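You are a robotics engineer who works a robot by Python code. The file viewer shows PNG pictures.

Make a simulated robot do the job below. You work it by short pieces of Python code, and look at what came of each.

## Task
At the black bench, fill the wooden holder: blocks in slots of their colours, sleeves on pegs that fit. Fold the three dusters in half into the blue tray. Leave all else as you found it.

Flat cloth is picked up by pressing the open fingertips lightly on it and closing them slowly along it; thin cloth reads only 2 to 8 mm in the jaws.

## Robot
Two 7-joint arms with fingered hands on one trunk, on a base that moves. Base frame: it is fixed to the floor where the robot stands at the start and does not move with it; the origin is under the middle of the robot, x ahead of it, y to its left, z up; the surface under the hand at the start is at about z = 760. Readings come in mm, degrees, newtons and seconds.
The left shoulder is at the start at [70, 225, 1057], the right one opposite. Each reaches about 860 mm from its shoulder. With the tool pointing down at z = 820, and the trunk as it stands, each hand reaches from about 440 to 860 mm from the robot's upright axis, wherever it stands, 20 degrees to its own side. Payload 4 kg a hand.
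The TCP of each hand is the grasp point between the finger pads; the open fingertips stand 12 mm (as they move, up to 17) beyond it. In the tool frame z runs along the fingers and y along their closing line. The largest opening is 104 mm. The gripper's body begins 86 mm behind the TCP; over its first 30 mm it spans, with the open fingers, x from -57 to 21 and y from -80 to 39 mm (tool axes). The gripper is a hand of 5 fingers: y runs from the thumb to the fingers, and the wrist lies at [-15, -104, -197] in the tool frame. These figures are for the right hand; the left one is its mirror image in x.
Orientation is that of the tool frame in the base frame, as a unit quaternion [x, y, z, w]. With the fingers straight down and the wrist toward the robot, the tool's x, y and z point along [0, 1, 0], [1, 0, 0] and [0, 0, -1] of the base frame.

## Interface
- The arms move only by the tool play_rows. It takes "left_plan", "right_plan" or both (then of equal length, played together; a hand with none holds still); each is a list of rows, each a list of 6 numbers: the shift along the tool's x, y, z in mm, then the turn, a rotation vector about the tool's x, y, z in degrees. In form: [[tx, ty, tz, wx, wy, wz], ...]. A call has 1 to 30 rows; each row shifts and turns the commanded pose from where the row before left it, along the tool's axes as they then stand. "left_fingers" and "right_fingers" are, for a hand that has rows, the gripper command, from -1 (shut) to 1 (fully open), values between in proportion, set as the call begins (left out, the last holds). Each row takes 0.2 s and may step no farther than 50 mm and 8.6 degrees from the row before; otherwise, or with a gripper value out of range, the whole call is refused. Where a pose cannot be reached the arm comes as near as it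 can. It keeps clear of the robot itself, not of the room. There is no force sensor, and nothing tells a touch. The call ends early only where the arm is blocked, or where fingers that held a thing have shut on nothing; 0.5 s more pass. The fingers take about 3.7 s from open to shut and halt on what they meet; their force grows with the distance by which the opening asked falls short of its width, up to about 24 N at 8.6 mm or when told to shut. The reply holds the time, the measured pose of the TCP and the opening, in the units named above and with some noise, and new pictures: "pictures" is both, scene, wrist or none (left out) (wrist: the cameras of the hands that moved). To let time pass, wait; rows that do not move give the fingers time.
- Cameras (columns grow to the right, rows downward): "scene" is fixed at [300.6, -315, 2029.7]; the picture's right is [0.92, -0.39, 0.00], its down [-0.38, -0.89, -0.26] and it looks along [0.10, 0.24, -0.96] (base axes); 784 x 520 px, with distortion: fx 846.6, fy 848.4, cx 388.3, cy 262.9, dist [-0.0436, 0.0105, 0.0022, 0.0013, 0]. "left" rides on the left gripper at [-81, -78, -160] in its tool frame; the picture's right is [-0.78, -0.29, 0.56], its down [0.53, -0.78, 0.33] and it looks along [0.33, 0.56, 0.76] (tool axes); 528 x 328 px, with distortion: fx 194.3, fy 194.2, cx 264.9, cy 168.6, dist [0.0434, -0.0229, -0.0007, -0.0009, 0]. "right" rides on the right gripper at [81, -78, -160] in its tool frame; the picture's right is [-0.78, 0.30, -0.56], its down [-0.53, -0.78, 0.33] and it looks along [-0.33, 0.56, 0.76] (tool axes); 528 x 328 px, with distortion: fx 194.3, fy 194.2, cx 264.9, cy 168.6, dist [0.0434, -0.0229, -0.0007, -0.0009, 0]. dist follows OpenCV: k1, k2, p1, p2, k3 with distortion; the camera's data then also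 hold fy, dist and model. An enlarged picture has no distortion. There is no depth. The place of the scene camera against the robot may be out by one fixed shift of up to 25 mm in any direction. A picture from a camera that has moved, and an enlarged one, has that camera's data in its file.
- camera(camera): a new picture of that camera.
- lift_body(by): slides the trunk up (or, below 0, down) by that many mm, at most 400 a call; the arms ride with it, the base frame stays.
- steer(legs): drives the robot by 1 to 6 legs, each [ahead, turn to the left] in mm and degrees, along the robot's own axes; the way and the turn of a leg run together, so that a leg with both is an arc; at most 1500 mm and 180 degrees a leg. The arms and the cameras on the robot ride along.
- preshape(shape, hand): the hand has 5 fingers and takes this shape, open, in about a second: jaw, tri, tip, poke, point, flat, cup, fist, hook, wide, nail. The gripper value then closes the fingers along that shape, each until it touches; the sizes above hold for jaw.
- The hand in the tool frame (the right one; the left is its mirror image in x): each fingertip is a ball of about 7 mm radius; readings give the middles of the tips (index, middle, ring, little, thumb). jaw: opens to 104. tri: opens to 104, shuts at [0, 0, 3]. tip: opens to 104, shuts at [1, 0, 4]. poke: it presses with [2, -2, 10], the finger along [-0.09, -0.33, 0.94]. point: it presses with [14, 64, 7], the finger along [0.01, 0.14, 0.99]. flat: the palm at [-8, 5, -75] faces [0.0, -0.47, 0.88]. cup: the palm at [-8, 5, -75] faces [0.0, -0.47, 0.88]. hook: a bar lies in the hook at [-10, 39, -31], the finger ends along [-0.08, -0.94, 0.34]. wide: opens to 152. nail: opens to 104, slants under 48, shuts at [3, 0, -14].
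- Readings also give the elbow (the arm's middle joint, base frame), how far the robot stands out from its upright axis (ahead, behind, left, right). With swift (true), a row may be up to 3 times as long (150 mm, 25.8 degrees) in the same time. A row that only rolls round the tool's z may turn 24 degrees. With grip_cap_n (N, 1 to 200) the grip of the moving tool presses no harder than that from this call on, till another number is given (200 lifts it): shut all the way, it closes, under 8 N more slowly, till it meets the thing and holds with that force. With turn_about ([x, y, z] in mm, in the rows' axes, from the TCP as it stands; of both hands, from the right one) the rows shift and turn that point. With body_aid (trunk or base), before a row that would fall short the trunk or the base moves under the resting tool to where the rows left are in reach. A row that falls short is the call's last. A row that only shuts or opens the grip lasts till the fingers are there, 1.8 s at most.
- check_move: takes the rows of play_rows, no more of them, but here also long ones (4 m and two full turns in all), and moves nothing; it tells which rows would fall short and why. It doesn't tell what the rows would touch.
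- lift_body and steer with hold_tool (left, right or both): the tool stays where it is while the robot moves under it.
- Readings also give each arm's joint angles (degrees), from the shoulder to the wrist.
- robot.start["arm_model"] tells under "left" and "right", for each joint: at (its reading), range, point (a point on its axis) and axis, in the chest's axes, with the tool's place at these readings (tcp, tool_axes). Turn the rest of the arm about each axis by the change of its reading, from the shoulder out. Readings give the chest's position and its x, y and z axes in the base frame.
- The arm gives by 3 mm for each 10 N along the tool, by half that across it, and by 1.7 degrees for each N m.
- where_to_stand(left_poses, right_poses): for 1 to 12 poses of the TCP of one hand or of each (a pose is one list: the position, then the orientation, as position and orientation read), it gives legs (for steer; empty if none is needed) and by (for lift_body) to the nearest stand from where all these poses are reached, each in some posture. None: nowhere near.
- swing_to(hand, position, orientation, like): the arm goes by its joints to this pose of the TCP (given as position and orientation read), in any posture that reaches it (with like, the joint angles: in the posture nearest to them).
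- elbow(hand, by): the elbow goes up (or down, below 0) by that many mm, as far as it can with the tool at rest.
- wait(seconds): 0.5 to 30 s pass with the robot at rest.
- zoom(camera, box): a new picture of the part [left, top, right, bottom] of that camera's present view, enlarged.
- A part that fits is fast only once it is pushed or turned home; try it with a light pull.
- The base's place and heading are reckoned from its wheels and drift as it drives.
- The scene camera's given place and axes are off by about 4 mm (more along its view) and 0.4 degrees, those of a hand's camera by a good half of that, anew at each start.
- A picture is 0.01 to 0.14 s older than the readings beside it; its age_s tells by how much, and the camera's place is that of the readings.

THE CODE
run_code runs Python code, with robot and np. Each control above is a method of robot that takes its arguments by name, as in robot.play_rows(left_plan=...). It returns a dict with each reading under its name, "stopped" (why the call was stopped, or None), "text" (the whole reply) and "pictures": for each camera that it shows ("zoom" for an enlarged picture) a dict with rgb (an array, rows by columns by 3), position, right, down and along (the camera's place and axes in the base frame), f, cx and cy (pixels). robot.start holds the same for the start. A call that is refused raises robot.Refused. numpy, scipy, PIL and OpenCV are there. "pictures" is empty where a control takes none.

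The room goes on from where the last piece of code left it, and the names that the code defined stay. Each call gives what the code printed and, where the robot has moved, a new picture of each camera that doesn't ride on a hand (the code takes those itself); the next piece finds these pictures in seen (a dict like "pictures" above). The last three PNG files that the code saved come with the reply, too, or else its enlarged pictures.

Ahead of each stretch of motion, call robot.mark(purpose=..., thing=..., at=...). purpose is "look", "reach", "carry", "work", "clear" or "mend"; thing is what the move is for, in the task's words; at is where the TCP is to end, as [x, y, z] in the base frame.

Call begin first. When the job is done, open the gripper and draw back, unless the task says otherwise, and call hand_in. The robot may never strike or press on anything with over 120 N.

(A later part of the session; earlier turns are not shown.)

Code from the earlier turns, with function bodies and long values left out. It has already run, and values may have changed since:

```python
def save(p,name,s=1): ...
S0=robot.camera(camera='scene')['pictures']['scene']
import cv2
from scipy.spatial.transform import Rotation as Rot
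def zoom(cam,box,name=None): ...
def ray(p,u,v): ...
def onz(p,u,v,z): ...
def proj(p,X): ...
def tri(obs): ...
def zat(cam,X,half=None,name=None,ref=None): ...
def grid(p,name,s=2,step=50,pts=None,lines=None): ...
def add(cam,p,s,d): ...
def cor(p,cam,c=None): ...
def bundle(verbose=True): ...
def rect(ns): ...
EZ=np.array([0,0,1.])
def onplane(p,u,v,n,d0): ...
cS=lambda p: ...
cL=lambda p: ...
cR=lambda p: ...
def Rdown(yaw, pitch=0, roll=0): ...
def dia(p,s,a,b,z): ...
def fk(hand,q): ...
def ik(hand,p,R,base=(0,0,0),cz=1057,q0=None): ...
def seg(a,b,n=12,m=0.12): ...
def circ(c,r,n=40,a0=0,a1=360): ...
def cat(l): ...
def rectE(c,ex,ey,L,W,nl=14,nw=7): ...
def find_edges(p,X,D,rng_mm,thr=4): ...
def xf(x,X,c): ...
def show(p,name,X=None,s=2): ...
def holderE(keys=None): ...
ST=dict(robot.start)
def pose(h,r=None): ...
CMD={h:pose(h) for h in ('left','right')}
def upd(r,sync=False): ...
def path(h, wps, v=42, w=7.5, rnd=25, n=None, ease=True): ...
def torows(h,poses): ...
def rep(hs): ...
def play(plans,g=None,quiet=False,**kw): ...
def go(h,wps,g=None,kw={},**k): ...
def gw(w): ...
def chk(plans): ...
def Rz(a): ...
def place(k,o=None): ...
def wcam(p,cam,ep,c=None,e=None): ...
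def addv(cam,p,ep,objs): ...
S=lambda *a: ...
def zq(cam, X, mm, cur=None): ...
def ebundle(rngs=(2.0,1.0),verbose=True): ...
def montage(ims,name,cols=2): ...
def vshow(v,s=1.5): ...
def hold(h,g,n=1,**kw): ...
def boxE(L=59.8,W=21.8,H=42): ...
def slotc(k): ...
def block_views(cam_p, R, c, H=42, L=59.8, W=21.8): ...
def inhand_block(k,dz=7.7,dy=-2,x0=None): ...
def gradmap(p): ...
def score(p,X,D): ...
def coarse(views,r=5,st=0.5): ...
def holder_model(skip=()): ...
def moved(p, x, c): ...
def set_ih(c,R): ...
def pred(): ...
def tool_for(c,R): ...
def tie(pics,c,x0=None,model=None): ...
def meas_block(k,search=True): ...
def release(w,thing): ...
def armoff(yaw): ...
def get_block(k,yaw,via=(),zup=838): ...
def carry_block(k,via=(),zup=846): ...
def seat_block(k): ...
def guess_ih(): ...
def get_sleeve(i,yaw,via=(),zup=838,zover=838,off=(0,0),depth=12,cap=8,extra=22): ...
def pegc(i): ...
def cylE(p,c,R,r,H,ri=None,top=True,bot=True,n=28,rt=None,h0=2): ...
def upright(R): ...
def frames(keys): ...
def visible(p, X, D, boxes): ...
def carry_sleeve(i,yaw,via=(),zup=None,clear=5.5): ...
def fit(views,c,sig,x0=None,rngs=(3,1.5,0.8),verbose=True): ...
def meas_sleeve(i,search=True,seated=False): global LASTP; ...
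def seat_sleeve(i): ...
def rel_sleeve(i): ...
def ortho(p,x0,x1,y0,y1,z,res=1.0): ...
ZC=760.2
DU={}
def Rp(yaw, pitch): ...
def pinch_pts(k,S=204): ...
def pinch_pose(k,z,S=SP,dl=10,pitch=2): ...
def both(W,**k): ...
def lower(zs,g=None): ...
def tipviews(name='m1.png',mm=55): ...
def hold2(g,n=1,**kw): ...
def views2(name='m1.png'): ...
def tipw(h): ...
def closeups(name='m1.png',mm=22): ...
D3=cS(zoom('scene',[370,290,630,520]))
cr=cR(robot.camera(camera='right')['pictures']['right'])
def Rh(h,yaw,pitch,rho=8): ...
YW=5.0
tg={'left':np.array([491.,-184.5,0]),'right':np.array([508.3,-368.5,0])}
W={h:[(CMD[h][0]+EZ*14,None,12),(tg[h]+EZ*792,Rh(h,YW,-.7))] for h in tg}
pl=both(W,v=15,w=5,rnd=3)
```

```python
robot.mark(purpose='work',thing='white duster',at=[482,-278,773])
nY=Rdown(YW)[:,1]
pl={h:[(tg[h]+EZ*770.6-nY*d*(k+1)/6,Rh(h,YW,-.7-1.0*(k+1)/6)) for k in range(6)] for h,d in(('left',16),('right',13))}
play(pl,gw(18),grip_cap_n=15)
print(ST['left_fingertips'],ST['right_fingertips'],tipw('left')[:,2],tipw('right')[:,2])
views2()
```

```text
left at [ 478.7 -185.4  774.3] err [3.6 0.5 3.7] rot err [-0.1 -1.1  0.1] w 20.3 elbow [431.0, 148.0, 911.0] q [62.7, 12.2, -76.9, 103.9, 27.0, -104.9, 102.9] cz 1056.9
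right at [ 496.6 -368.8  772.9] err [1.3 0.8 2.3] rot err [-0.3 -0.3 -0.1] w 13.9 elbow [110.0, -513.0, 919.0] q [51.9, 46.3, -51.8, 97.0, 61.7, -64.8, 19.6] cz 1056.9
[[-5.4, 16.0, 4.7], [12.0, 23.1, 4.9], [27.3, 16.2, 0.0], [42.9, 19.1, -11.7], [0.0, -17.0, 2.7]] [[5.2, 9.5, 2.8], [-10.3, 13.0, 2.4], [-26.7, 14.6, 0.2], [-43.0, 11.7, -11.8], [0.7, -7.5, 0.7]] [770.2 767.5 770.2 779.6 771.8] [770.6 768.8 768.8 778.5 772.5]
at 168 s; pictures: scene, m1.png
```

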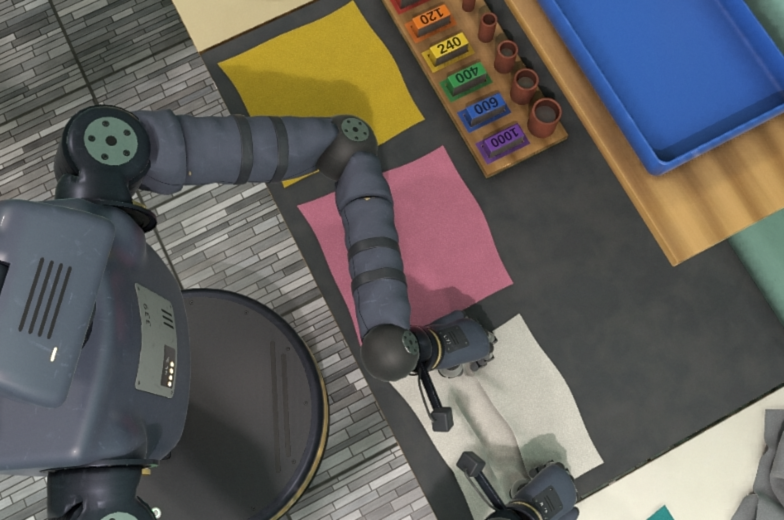

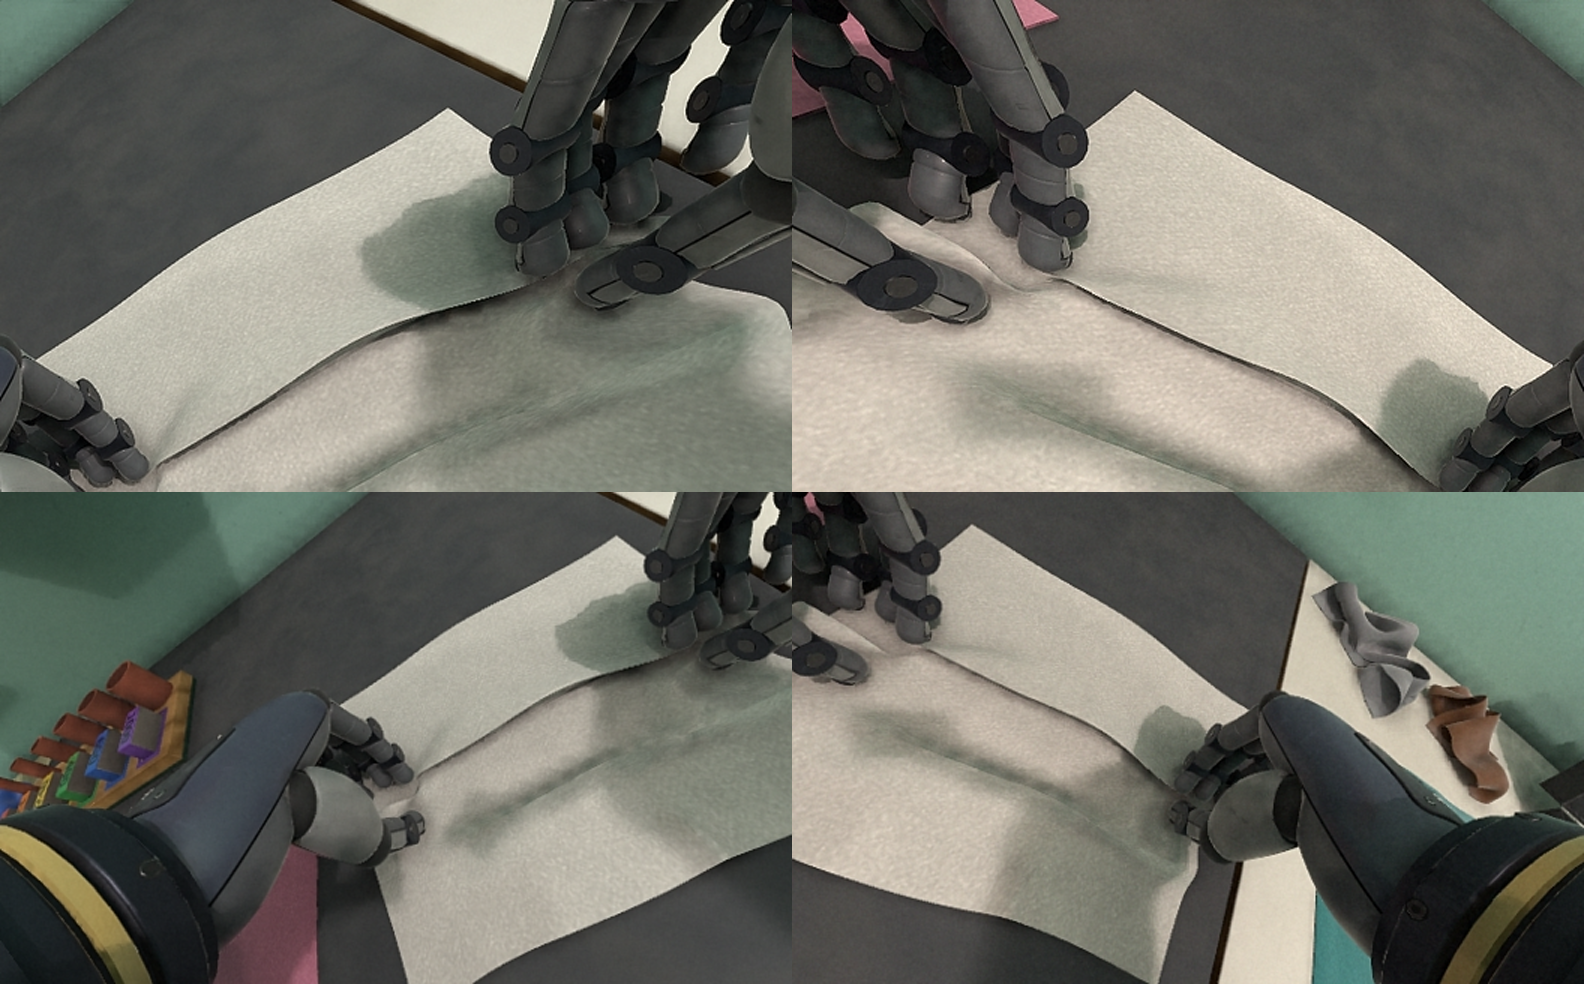

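```python
def pinchviews(name='m1.png',mm=28):
    ims=[]
    cur={h:robot.camera(camera=h)['pictures'][h] for h in('left','right')}
    for h,o in(('left','right'),('right','left')):
        X=pose(h)[0]-EZ*6
        for c in (h,o): ims.append(show(zq(c,X,mm,cur[c]),None,None,1.5))
    montage(ims,name)
pinchviews()
```

```text
at 168 s; pictures: m1.png
```

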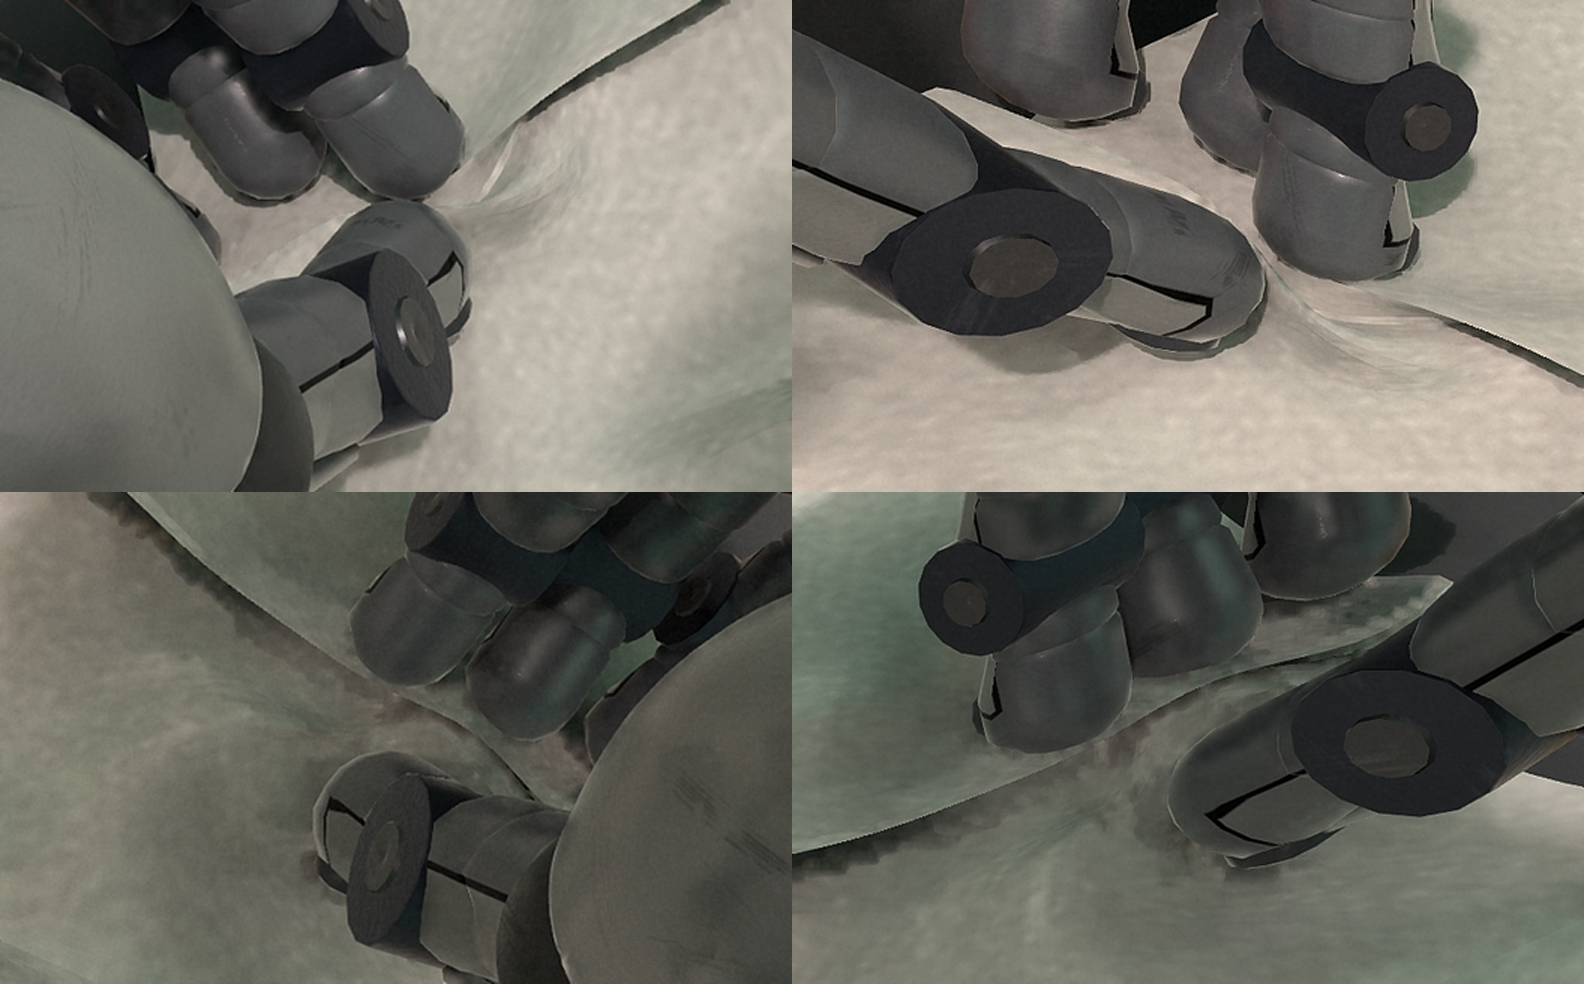

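```python
def play(plans,g=None,quiet=False,soft=False,**kw):
    N=len(next(iter(plans.values())))
    for a in range(0,N,30):
        args=dict(kw)
        for h,ps in plans.items():
            args[h+'_plan']=torows(h,ps[a:a+30])
            if g is not None and a==0: args[h+'_fingers']=float(g[h] if isinstance(g,dict) else g)
        r=upd(robot.play_rows(**args))
        for h,ps in plans.items(): CMD[h]=ps[a:a+30][-1]
        if r['stopped']:
            print('STOPPED',r['stopped']);rep(plans)
            for h in plans: CMD[h]=pose(h)
            if soft: return r
            raise RuntimeError('stopped')
    if not quiet: rep(plans)
    return r
hold2(-1,1,soft=True,grip_cap_n=15)
print(ST['left_fingertips'],ST['right_fingertips'])
pinchviews()
```

```text
left at [ 477.3 -185.7  772.7] err [2.2 0.2 2.1] rot err [-0.1 -0.6  0. ] w 11.8 elbow [430.0, 148.0, 910.0] q [62.5, 12.2, -76.8, 103.8, 27.3, -104.7, 102.8] cz 1057.0
right at [ 496.8 -368.8  773.5] err [1.5 0.8 2.9] rot err [-0.2 -0.3 -0.1] w 7.4 elbow [110.0, -514.0, 919.0] q [51.9, 46.3, -51.7, 97.1, 61.8, -64.8, 19.6] cz 1057.0
[[-5.5, 9.9, 3.7], [11.5, 13.6, 2.3], [27.5, 12.9, 0.2], [43.0, 12.4, -12.3], [-1.4, 1.0, -1.8]] [[6.1, 7.8, 3.2], [-10.8, 10.3, 2.9], [-26.9, 11.0, -0.8], [-42.1, 8.9, -12.1], [0.0, -0.2, -0.9]]
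at 169 s; pictures: scene, m1.png
```

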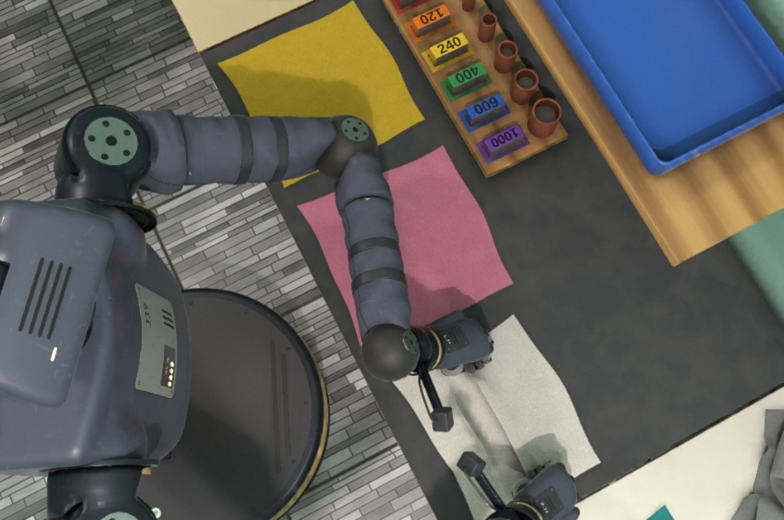

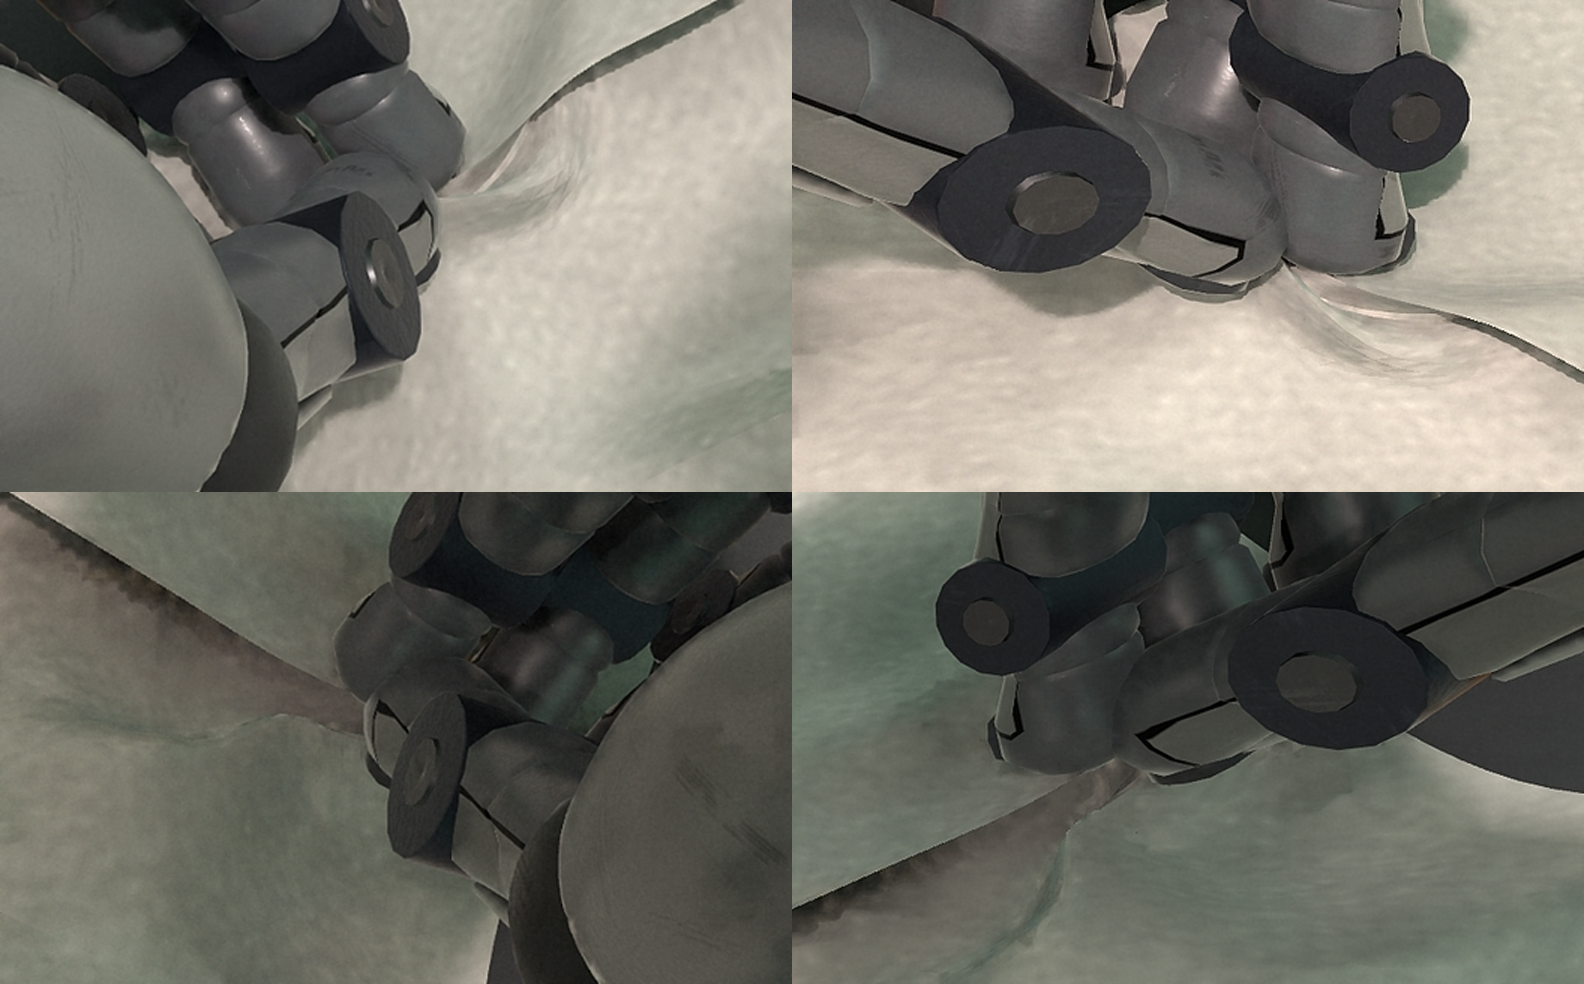

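```python
robot.mark(purpose='carry',thing='white duster',at=[487,-277,800])
play({h:[(CMD[h][0]+EZ*d,CMD[h][1]) for d in (3,7,13,20,28)] for h in CMD},soft=True)
print(ST['left_fingertips'],ST['right_fingertips'])
views2();pinchviews('m2.png',35)
```

```text
STOPPED stopped in row 5 (left hand): the held thing left the tool; the commanded pose is now the measured one
left at [ 475.5 -185.8  797.7] err [ 0.4  0.1 -0.9] rot err [-0.  -0.2  0. ] w 0.0 elbow [442.0, 146.0, 937.0] q [67.8, 12.5, -78.1, 105.2, 33.3, -105.8, 105.4] cz 1056.6
right at [ 495.  -369.7  798.5] err [-0.3 -0.1 -0.1] rot err [-0.1  0.2 -0.1] w 0.0 elbow [113.0, -517.0, 929.0] q [54.3, 46.8, -50.9, 98.3, 63.6, -68.2, 20.4] cz 1056.6
[[-6.1, 4.1, 5.3], [11.3, 4.5, 4.1], [27.7, 2.7, -0.4], [43.2, 5.1, -11.7], [1.0, -5.1, 2.9]] [[6.1, 5.8, 5.7], [-10.5, 4.1, 4.0], [-27.4, 6.2, 0.1], [-43.7, 5.4, -11.6], [0.2, -2.8, 2.8]]
at 171 s; pictures: scene, m1.png, m2.png
```

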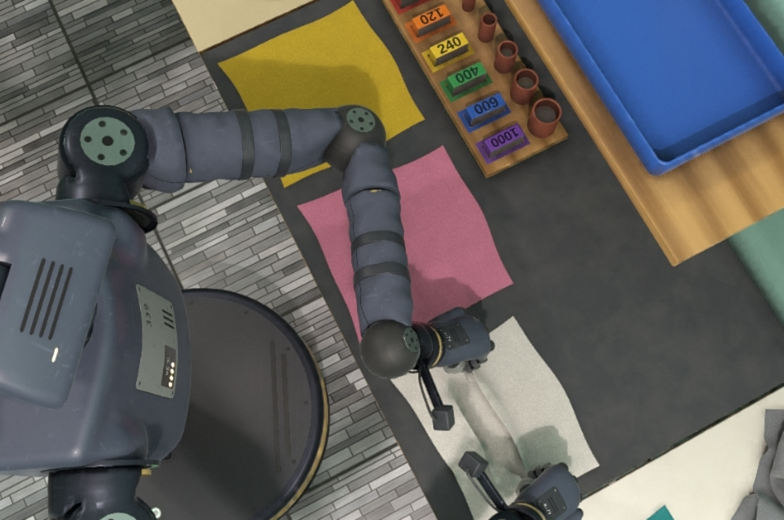

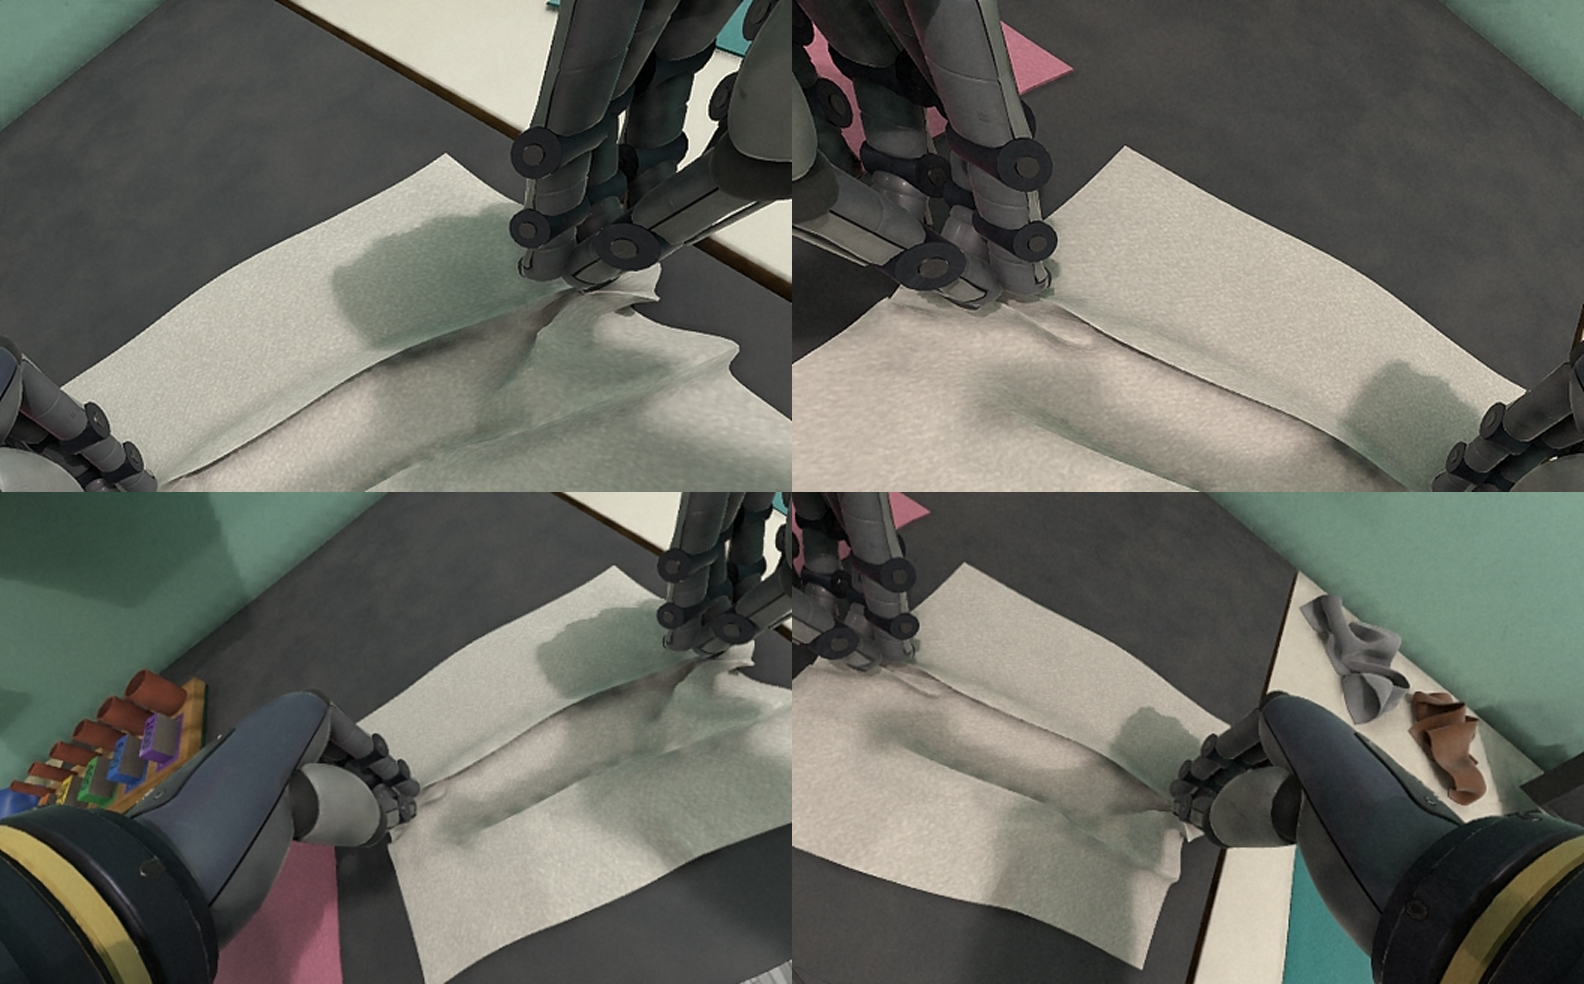

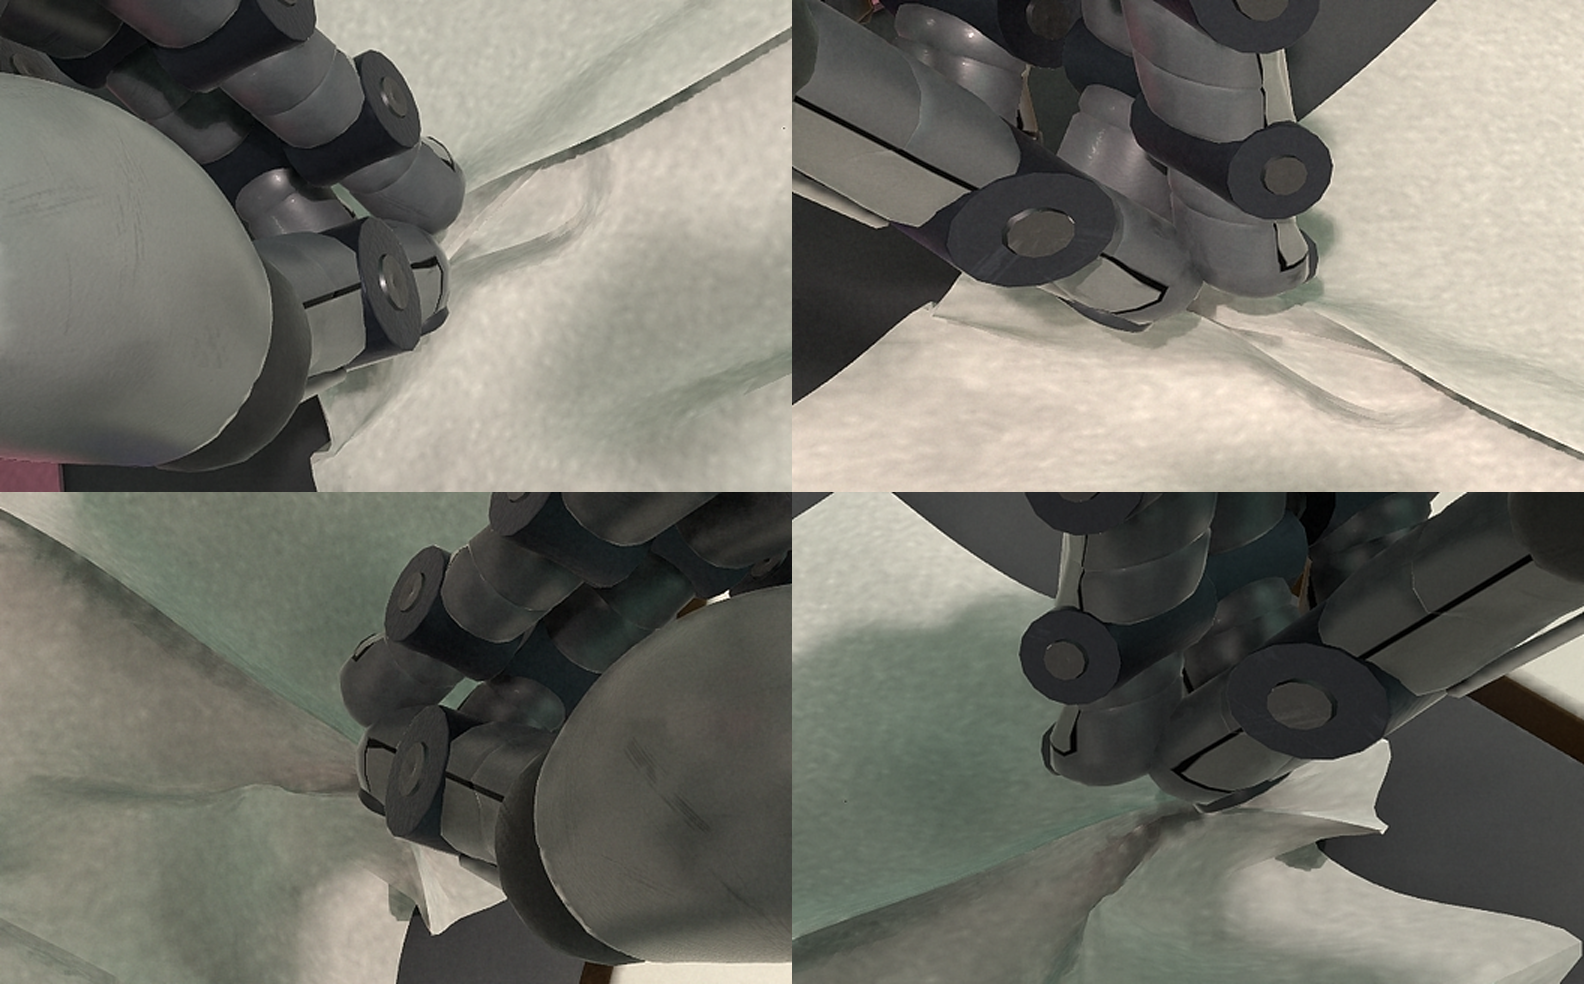

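```python
a=cL(zoom('left',[215,0,528,200]));b=cR(zoom('right',[0,0,313,200]))
# right-side edge corner of the pleat, seen by both cameras
X=pose('right')[0]-EZ*6
cur={h:robot.camera(camera=h)['pictures'][h] for h in('left','right')}
pr=cR(zq('right',X,35,cur['right']));pl_=cL(zq('left',X,35,cur['left']))
print(tri([(pr,432/1.5,(934-492)/1.5),(pl_,(1386-792)/1.5,(832-492)/1.5)]))
X=pose('left')[0]-EZ*6
pl2=cL(zq('left',X,35,cur['left']));pr2=cR(zq('right',X,35,cur['right']))
print(tri([(pl2,330/1.5,455/1.5),(pr2,(934-792)/1.5,315/1.5)]), tri([(pl2,450/1.5,262/1.5),(pr2,(1200-792)/1.5,308/1.5)]))
```

```text
(array([ 481.3, -395.5,  768.6]), [0.2, 0.2])
(array([ 458.6, -157. ,  764.9]), [0.0, 0.0]) (array([ 473.8, -190.8,  784.6]), [0.5, 0.5])
at 171 s; pictures: 382_zoom.png, 383_zoom.png, 384_zoom.png
```

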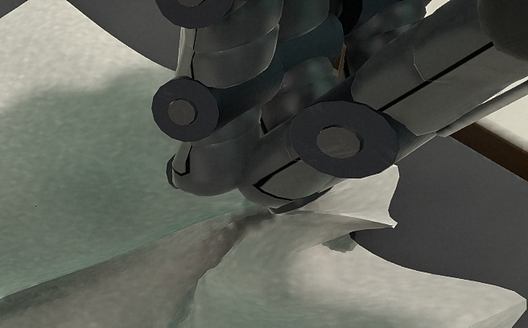

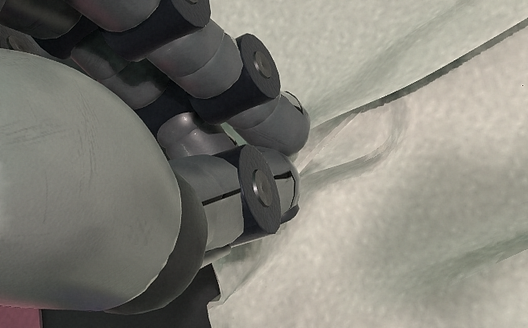

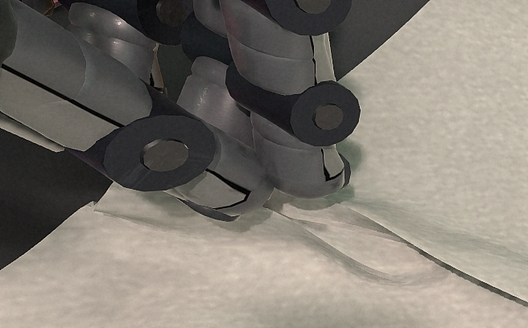

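```python
robot.mark(purpose='carry',thing='white duster',at=[485,-278,908])
r=upd(robot.lift_body(by=110),True);print(r['stopped']);rep(CMD)
views2();zoom('scene',[370,290,630,520],'m2.png');
```

```text
None
left at [ 475.3 -186.1  906.3] err [0. 0. 0.] rot err [0. 0. 0.] w 0.0 elbow [442.0, 145.0, 1046.0] q [67.9, 12.5, -78.2, 105.2, 33.4, -105.8, 105.5] cz 1165.4
right at [ 495.5 -370.2  907.4] err [0. 0. 0.] rot err [0. 0. 0.] w 0.0 elbow [113.0, -517.0, 1038.0] q [54.6, 46.8, -51.1, 98.2, 63.7, -68.1, 20.4] cz 1165.4
at 173 s; pictures: scene, m1.png, m2.png
```

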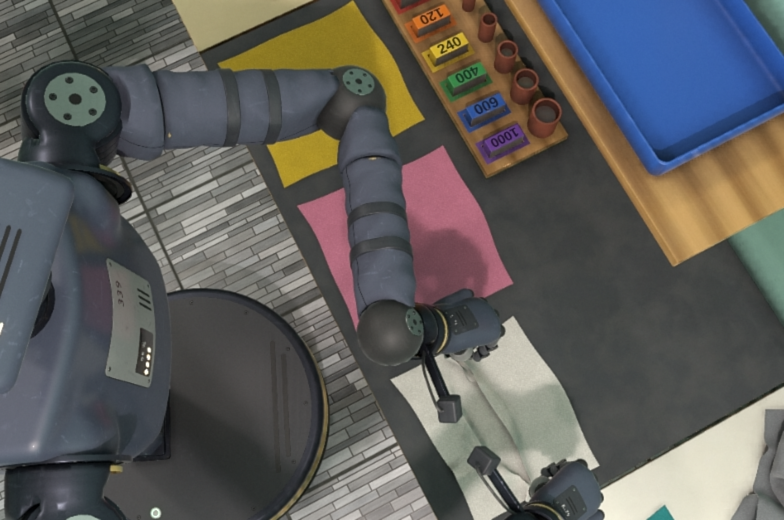

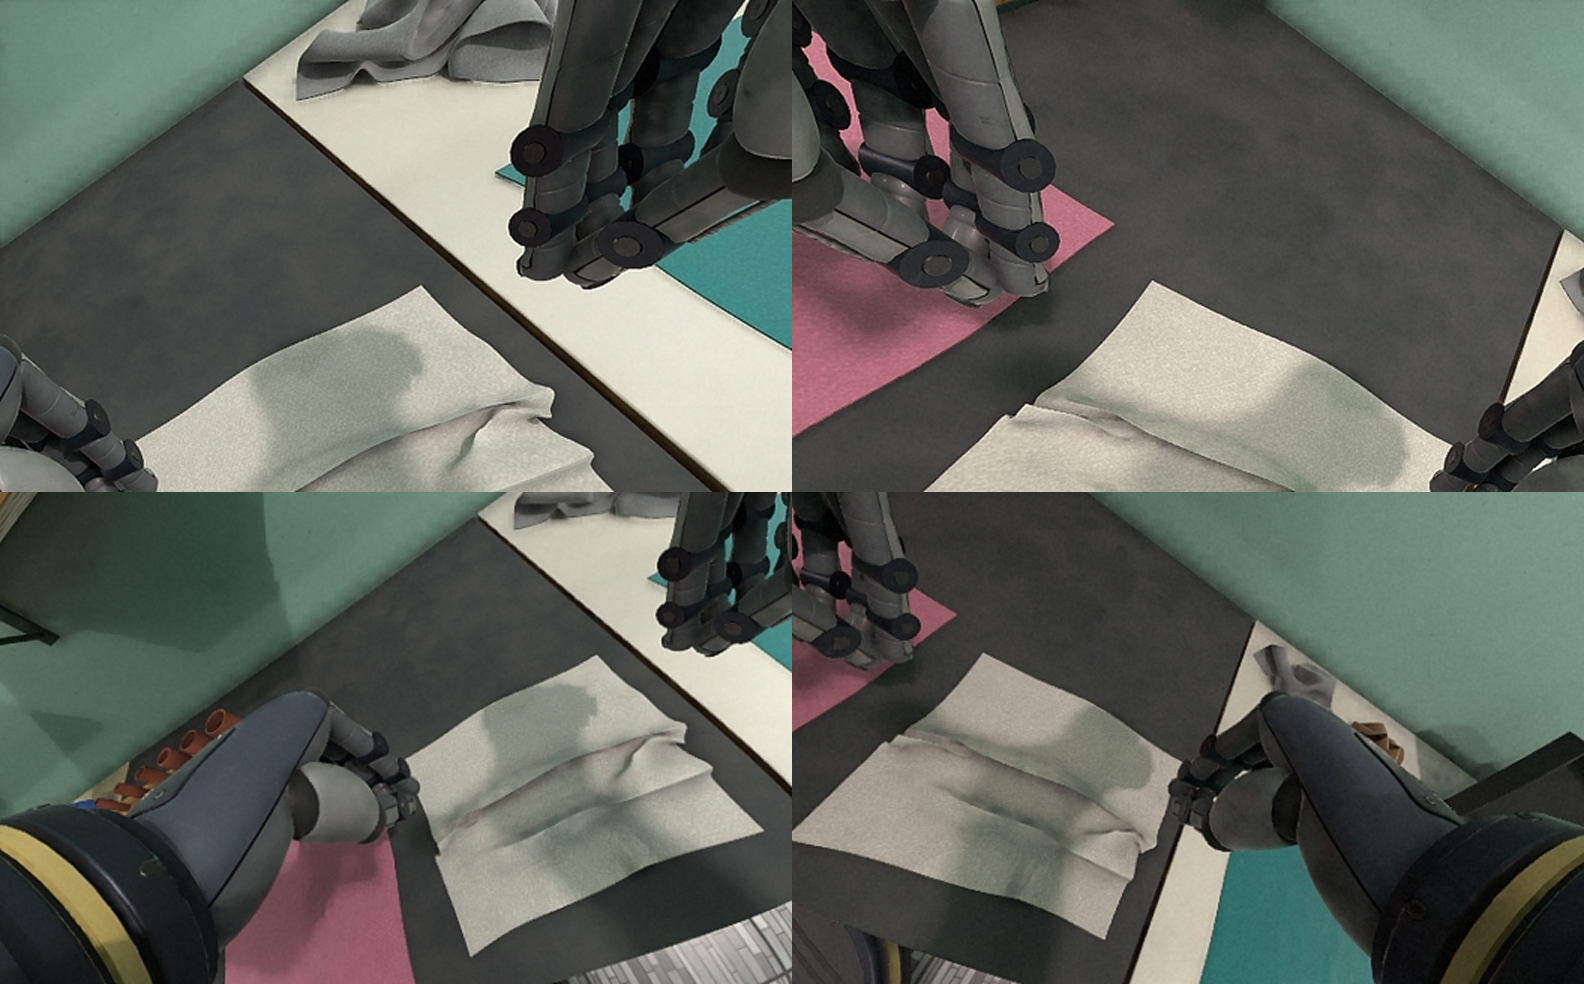

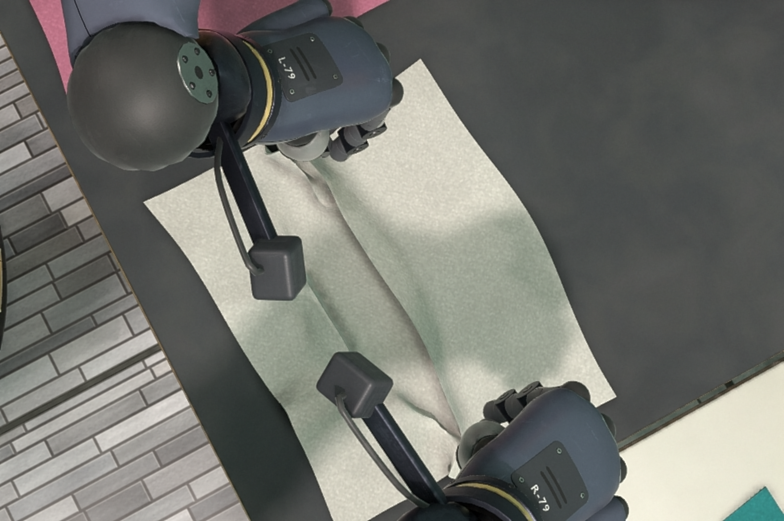

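```python
def topview(x0,x1,y0,y1,z,name,res=.5,cams=('left','right','scene')):
    ims=[]
    for c in cams:
        if c=='scene':
            q=proj(cS(S0),[[x,y,z] for x in(x0,x1) for y in(y0,y1)]);b=[max(0,q[:,0].min()),max(0,q[:,1].min()),min(784,q[:,0].max()),min(520,q[:,1].max())]
            p=cS(zoom('scene',[int(a) for a in b]))
        else: p=cor(robot.camera(camera=c)['pictures'][c],c)
        im=ortho(p,x0,x1,y0,y1,z,res)[0].copy()
        for x in range(int(np.ceil(x0/50)*50),int(x1),50):
            r=int((x1-x)/res);cv2.line(im,(0,r),(8,r),(255,0,0),1);cv2.putText(im,str(x),(9,r+4),0,.42,(255,60,60),1)
        for y in range(int(np.ceil(y0/50)*50),int(y1),50):
            r=int((y1-y)/res);cv2.line(im,(r,0),(r,8),(255,0,0),1);cv2.putText(im,str(y),(r-15,20),0,.42,(255,60,60),1)
        ims.append(im)
    montage(ims,name,len(ims));return ims
topview(350,650,-440,-120,ZC,'m1.png',.6);
```

```text
at 173 s; pictures: m1.png
```

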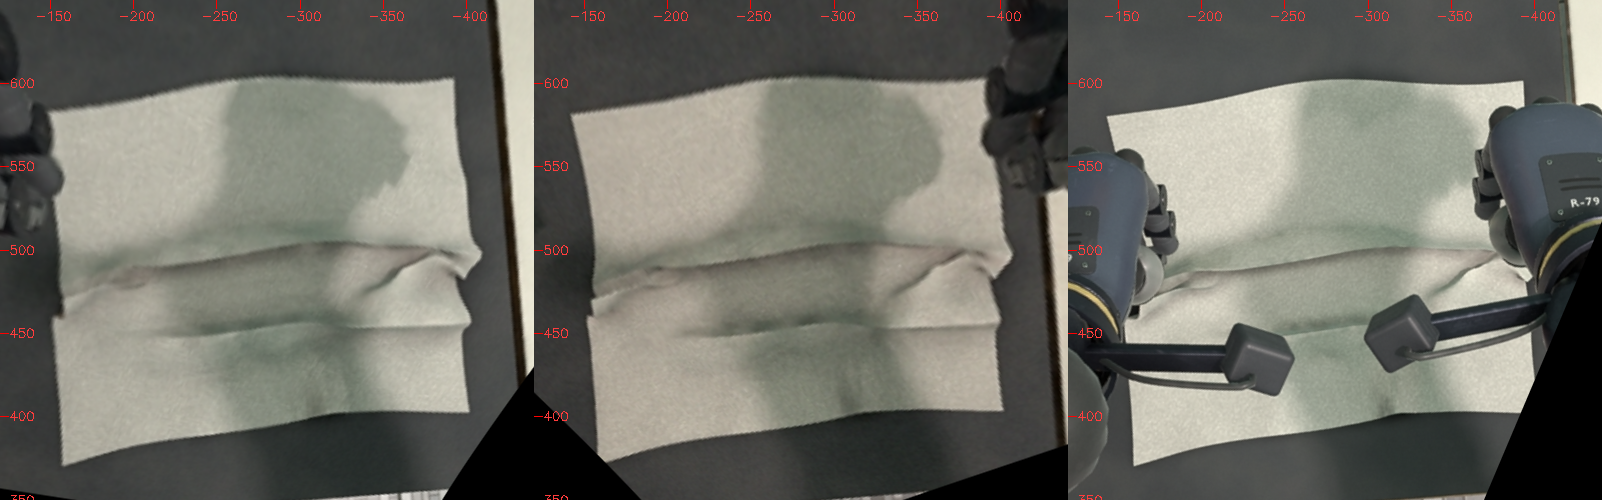

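```python
robot.mark(purpose='mend',thing='white duster',at=[575,-272,778])
YW=6;nY=Rdown(YW)[:,1]
a={'left':np.array([508.,-180,0]),'right':np.array([526.,-368,0])};dr={'left':52,'right':60}
Rm={h:Rh(h,YW,-8,6) for h in a}
pl1=both({h:[(a[h]+EZ*795,Rm[h],16),(a[h]+EZ*777.3,Rm[h],8)] for h in a},rnd=3)
chk(pl1);play(pl1,gw(84))
print(tipw('left')[:,2],tipw('right')[:,2])
```

```text
every row is in reach
left fingertips at the last pose, as now bent (base frame): [[514.0, -187.0, 774.0], [512.0, -169.0, 773.0], [508.0, -152.0, 775.0], [509.0, -135.0, 785.0], [505.0, -179.0, 776.0]]
right fingertips at the last pose, as now bent (base frame): [[529.0, -360.0, 774.0], [530.0, -378.0, 773.0], [532.0, -394.0, 775.0], [536.0, -411.0, 785.0], [522.0, -368.0, 777.0]]
left at [ 507.9 -179.4  779.6] err [-0.1  0.6  2.3] rot err [ 0.1 -0.4 -0.1] w 83.0 elbow [421.0, 158.0, 1000.0] q [58.8, 13.4, -82.3, 89.0, 29.9, -88.6, 100.9] cz 1166.1
right at [ 525.8 -367.2  780.3] err [-0.2  0.8  3. ] rot err [ 0.  -0.4 -0.1] w 85.9 elbow [148.0, -475.0, 997.0] q [50.2, 35.7, -56.9, 78.5, 58.2, -60.1, 11.4] cz 1166.1
[769.5 767.7 769.  783.1 783. ] [771.  769.  770.3 784.  784. ]
at 175 s; pictures: scene
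```

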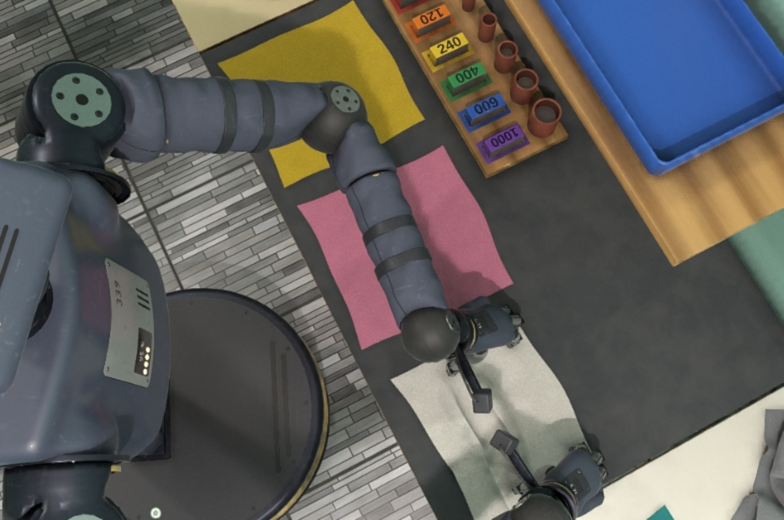

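```python
zz={'left':778.4,'right':779.0}
play(both({h:[(a[h]+EZ*zz[h]+nY*3,Rm[h],5),(a[h]+EZ*zz[h]+nY*dr[h],Rm[h],9)] for h in a},rnd=1))
topview(350,700,-440,-120,ZC,'m1.png',.6);views2('m2.png')
```

```text
left at [ 560.1 -174.2  780.2] err [0.4 0.4 1.8] rot err [ 0.2 -0.3 -0.1] w 82.7 elbow [428.0, 158.0, 1013.0] q [61.1, 13.9, -81.0, 80.7, 32.6, -82.5, 94.7] cz 1166.8
right at [ 585.3 -361.4  780.9] err [-0.4  0.3  1.9] rot err [ 0.1 -0.3 -0.2] w 86.6 elbow [203.0, -436.0, 1006.0] q [56.2, 25.1, -57.0, 60.9, 59.6, -59.1, 4.2] cz 1166.8
at 178 s; pictures: scene, m1.png, m2.png
```

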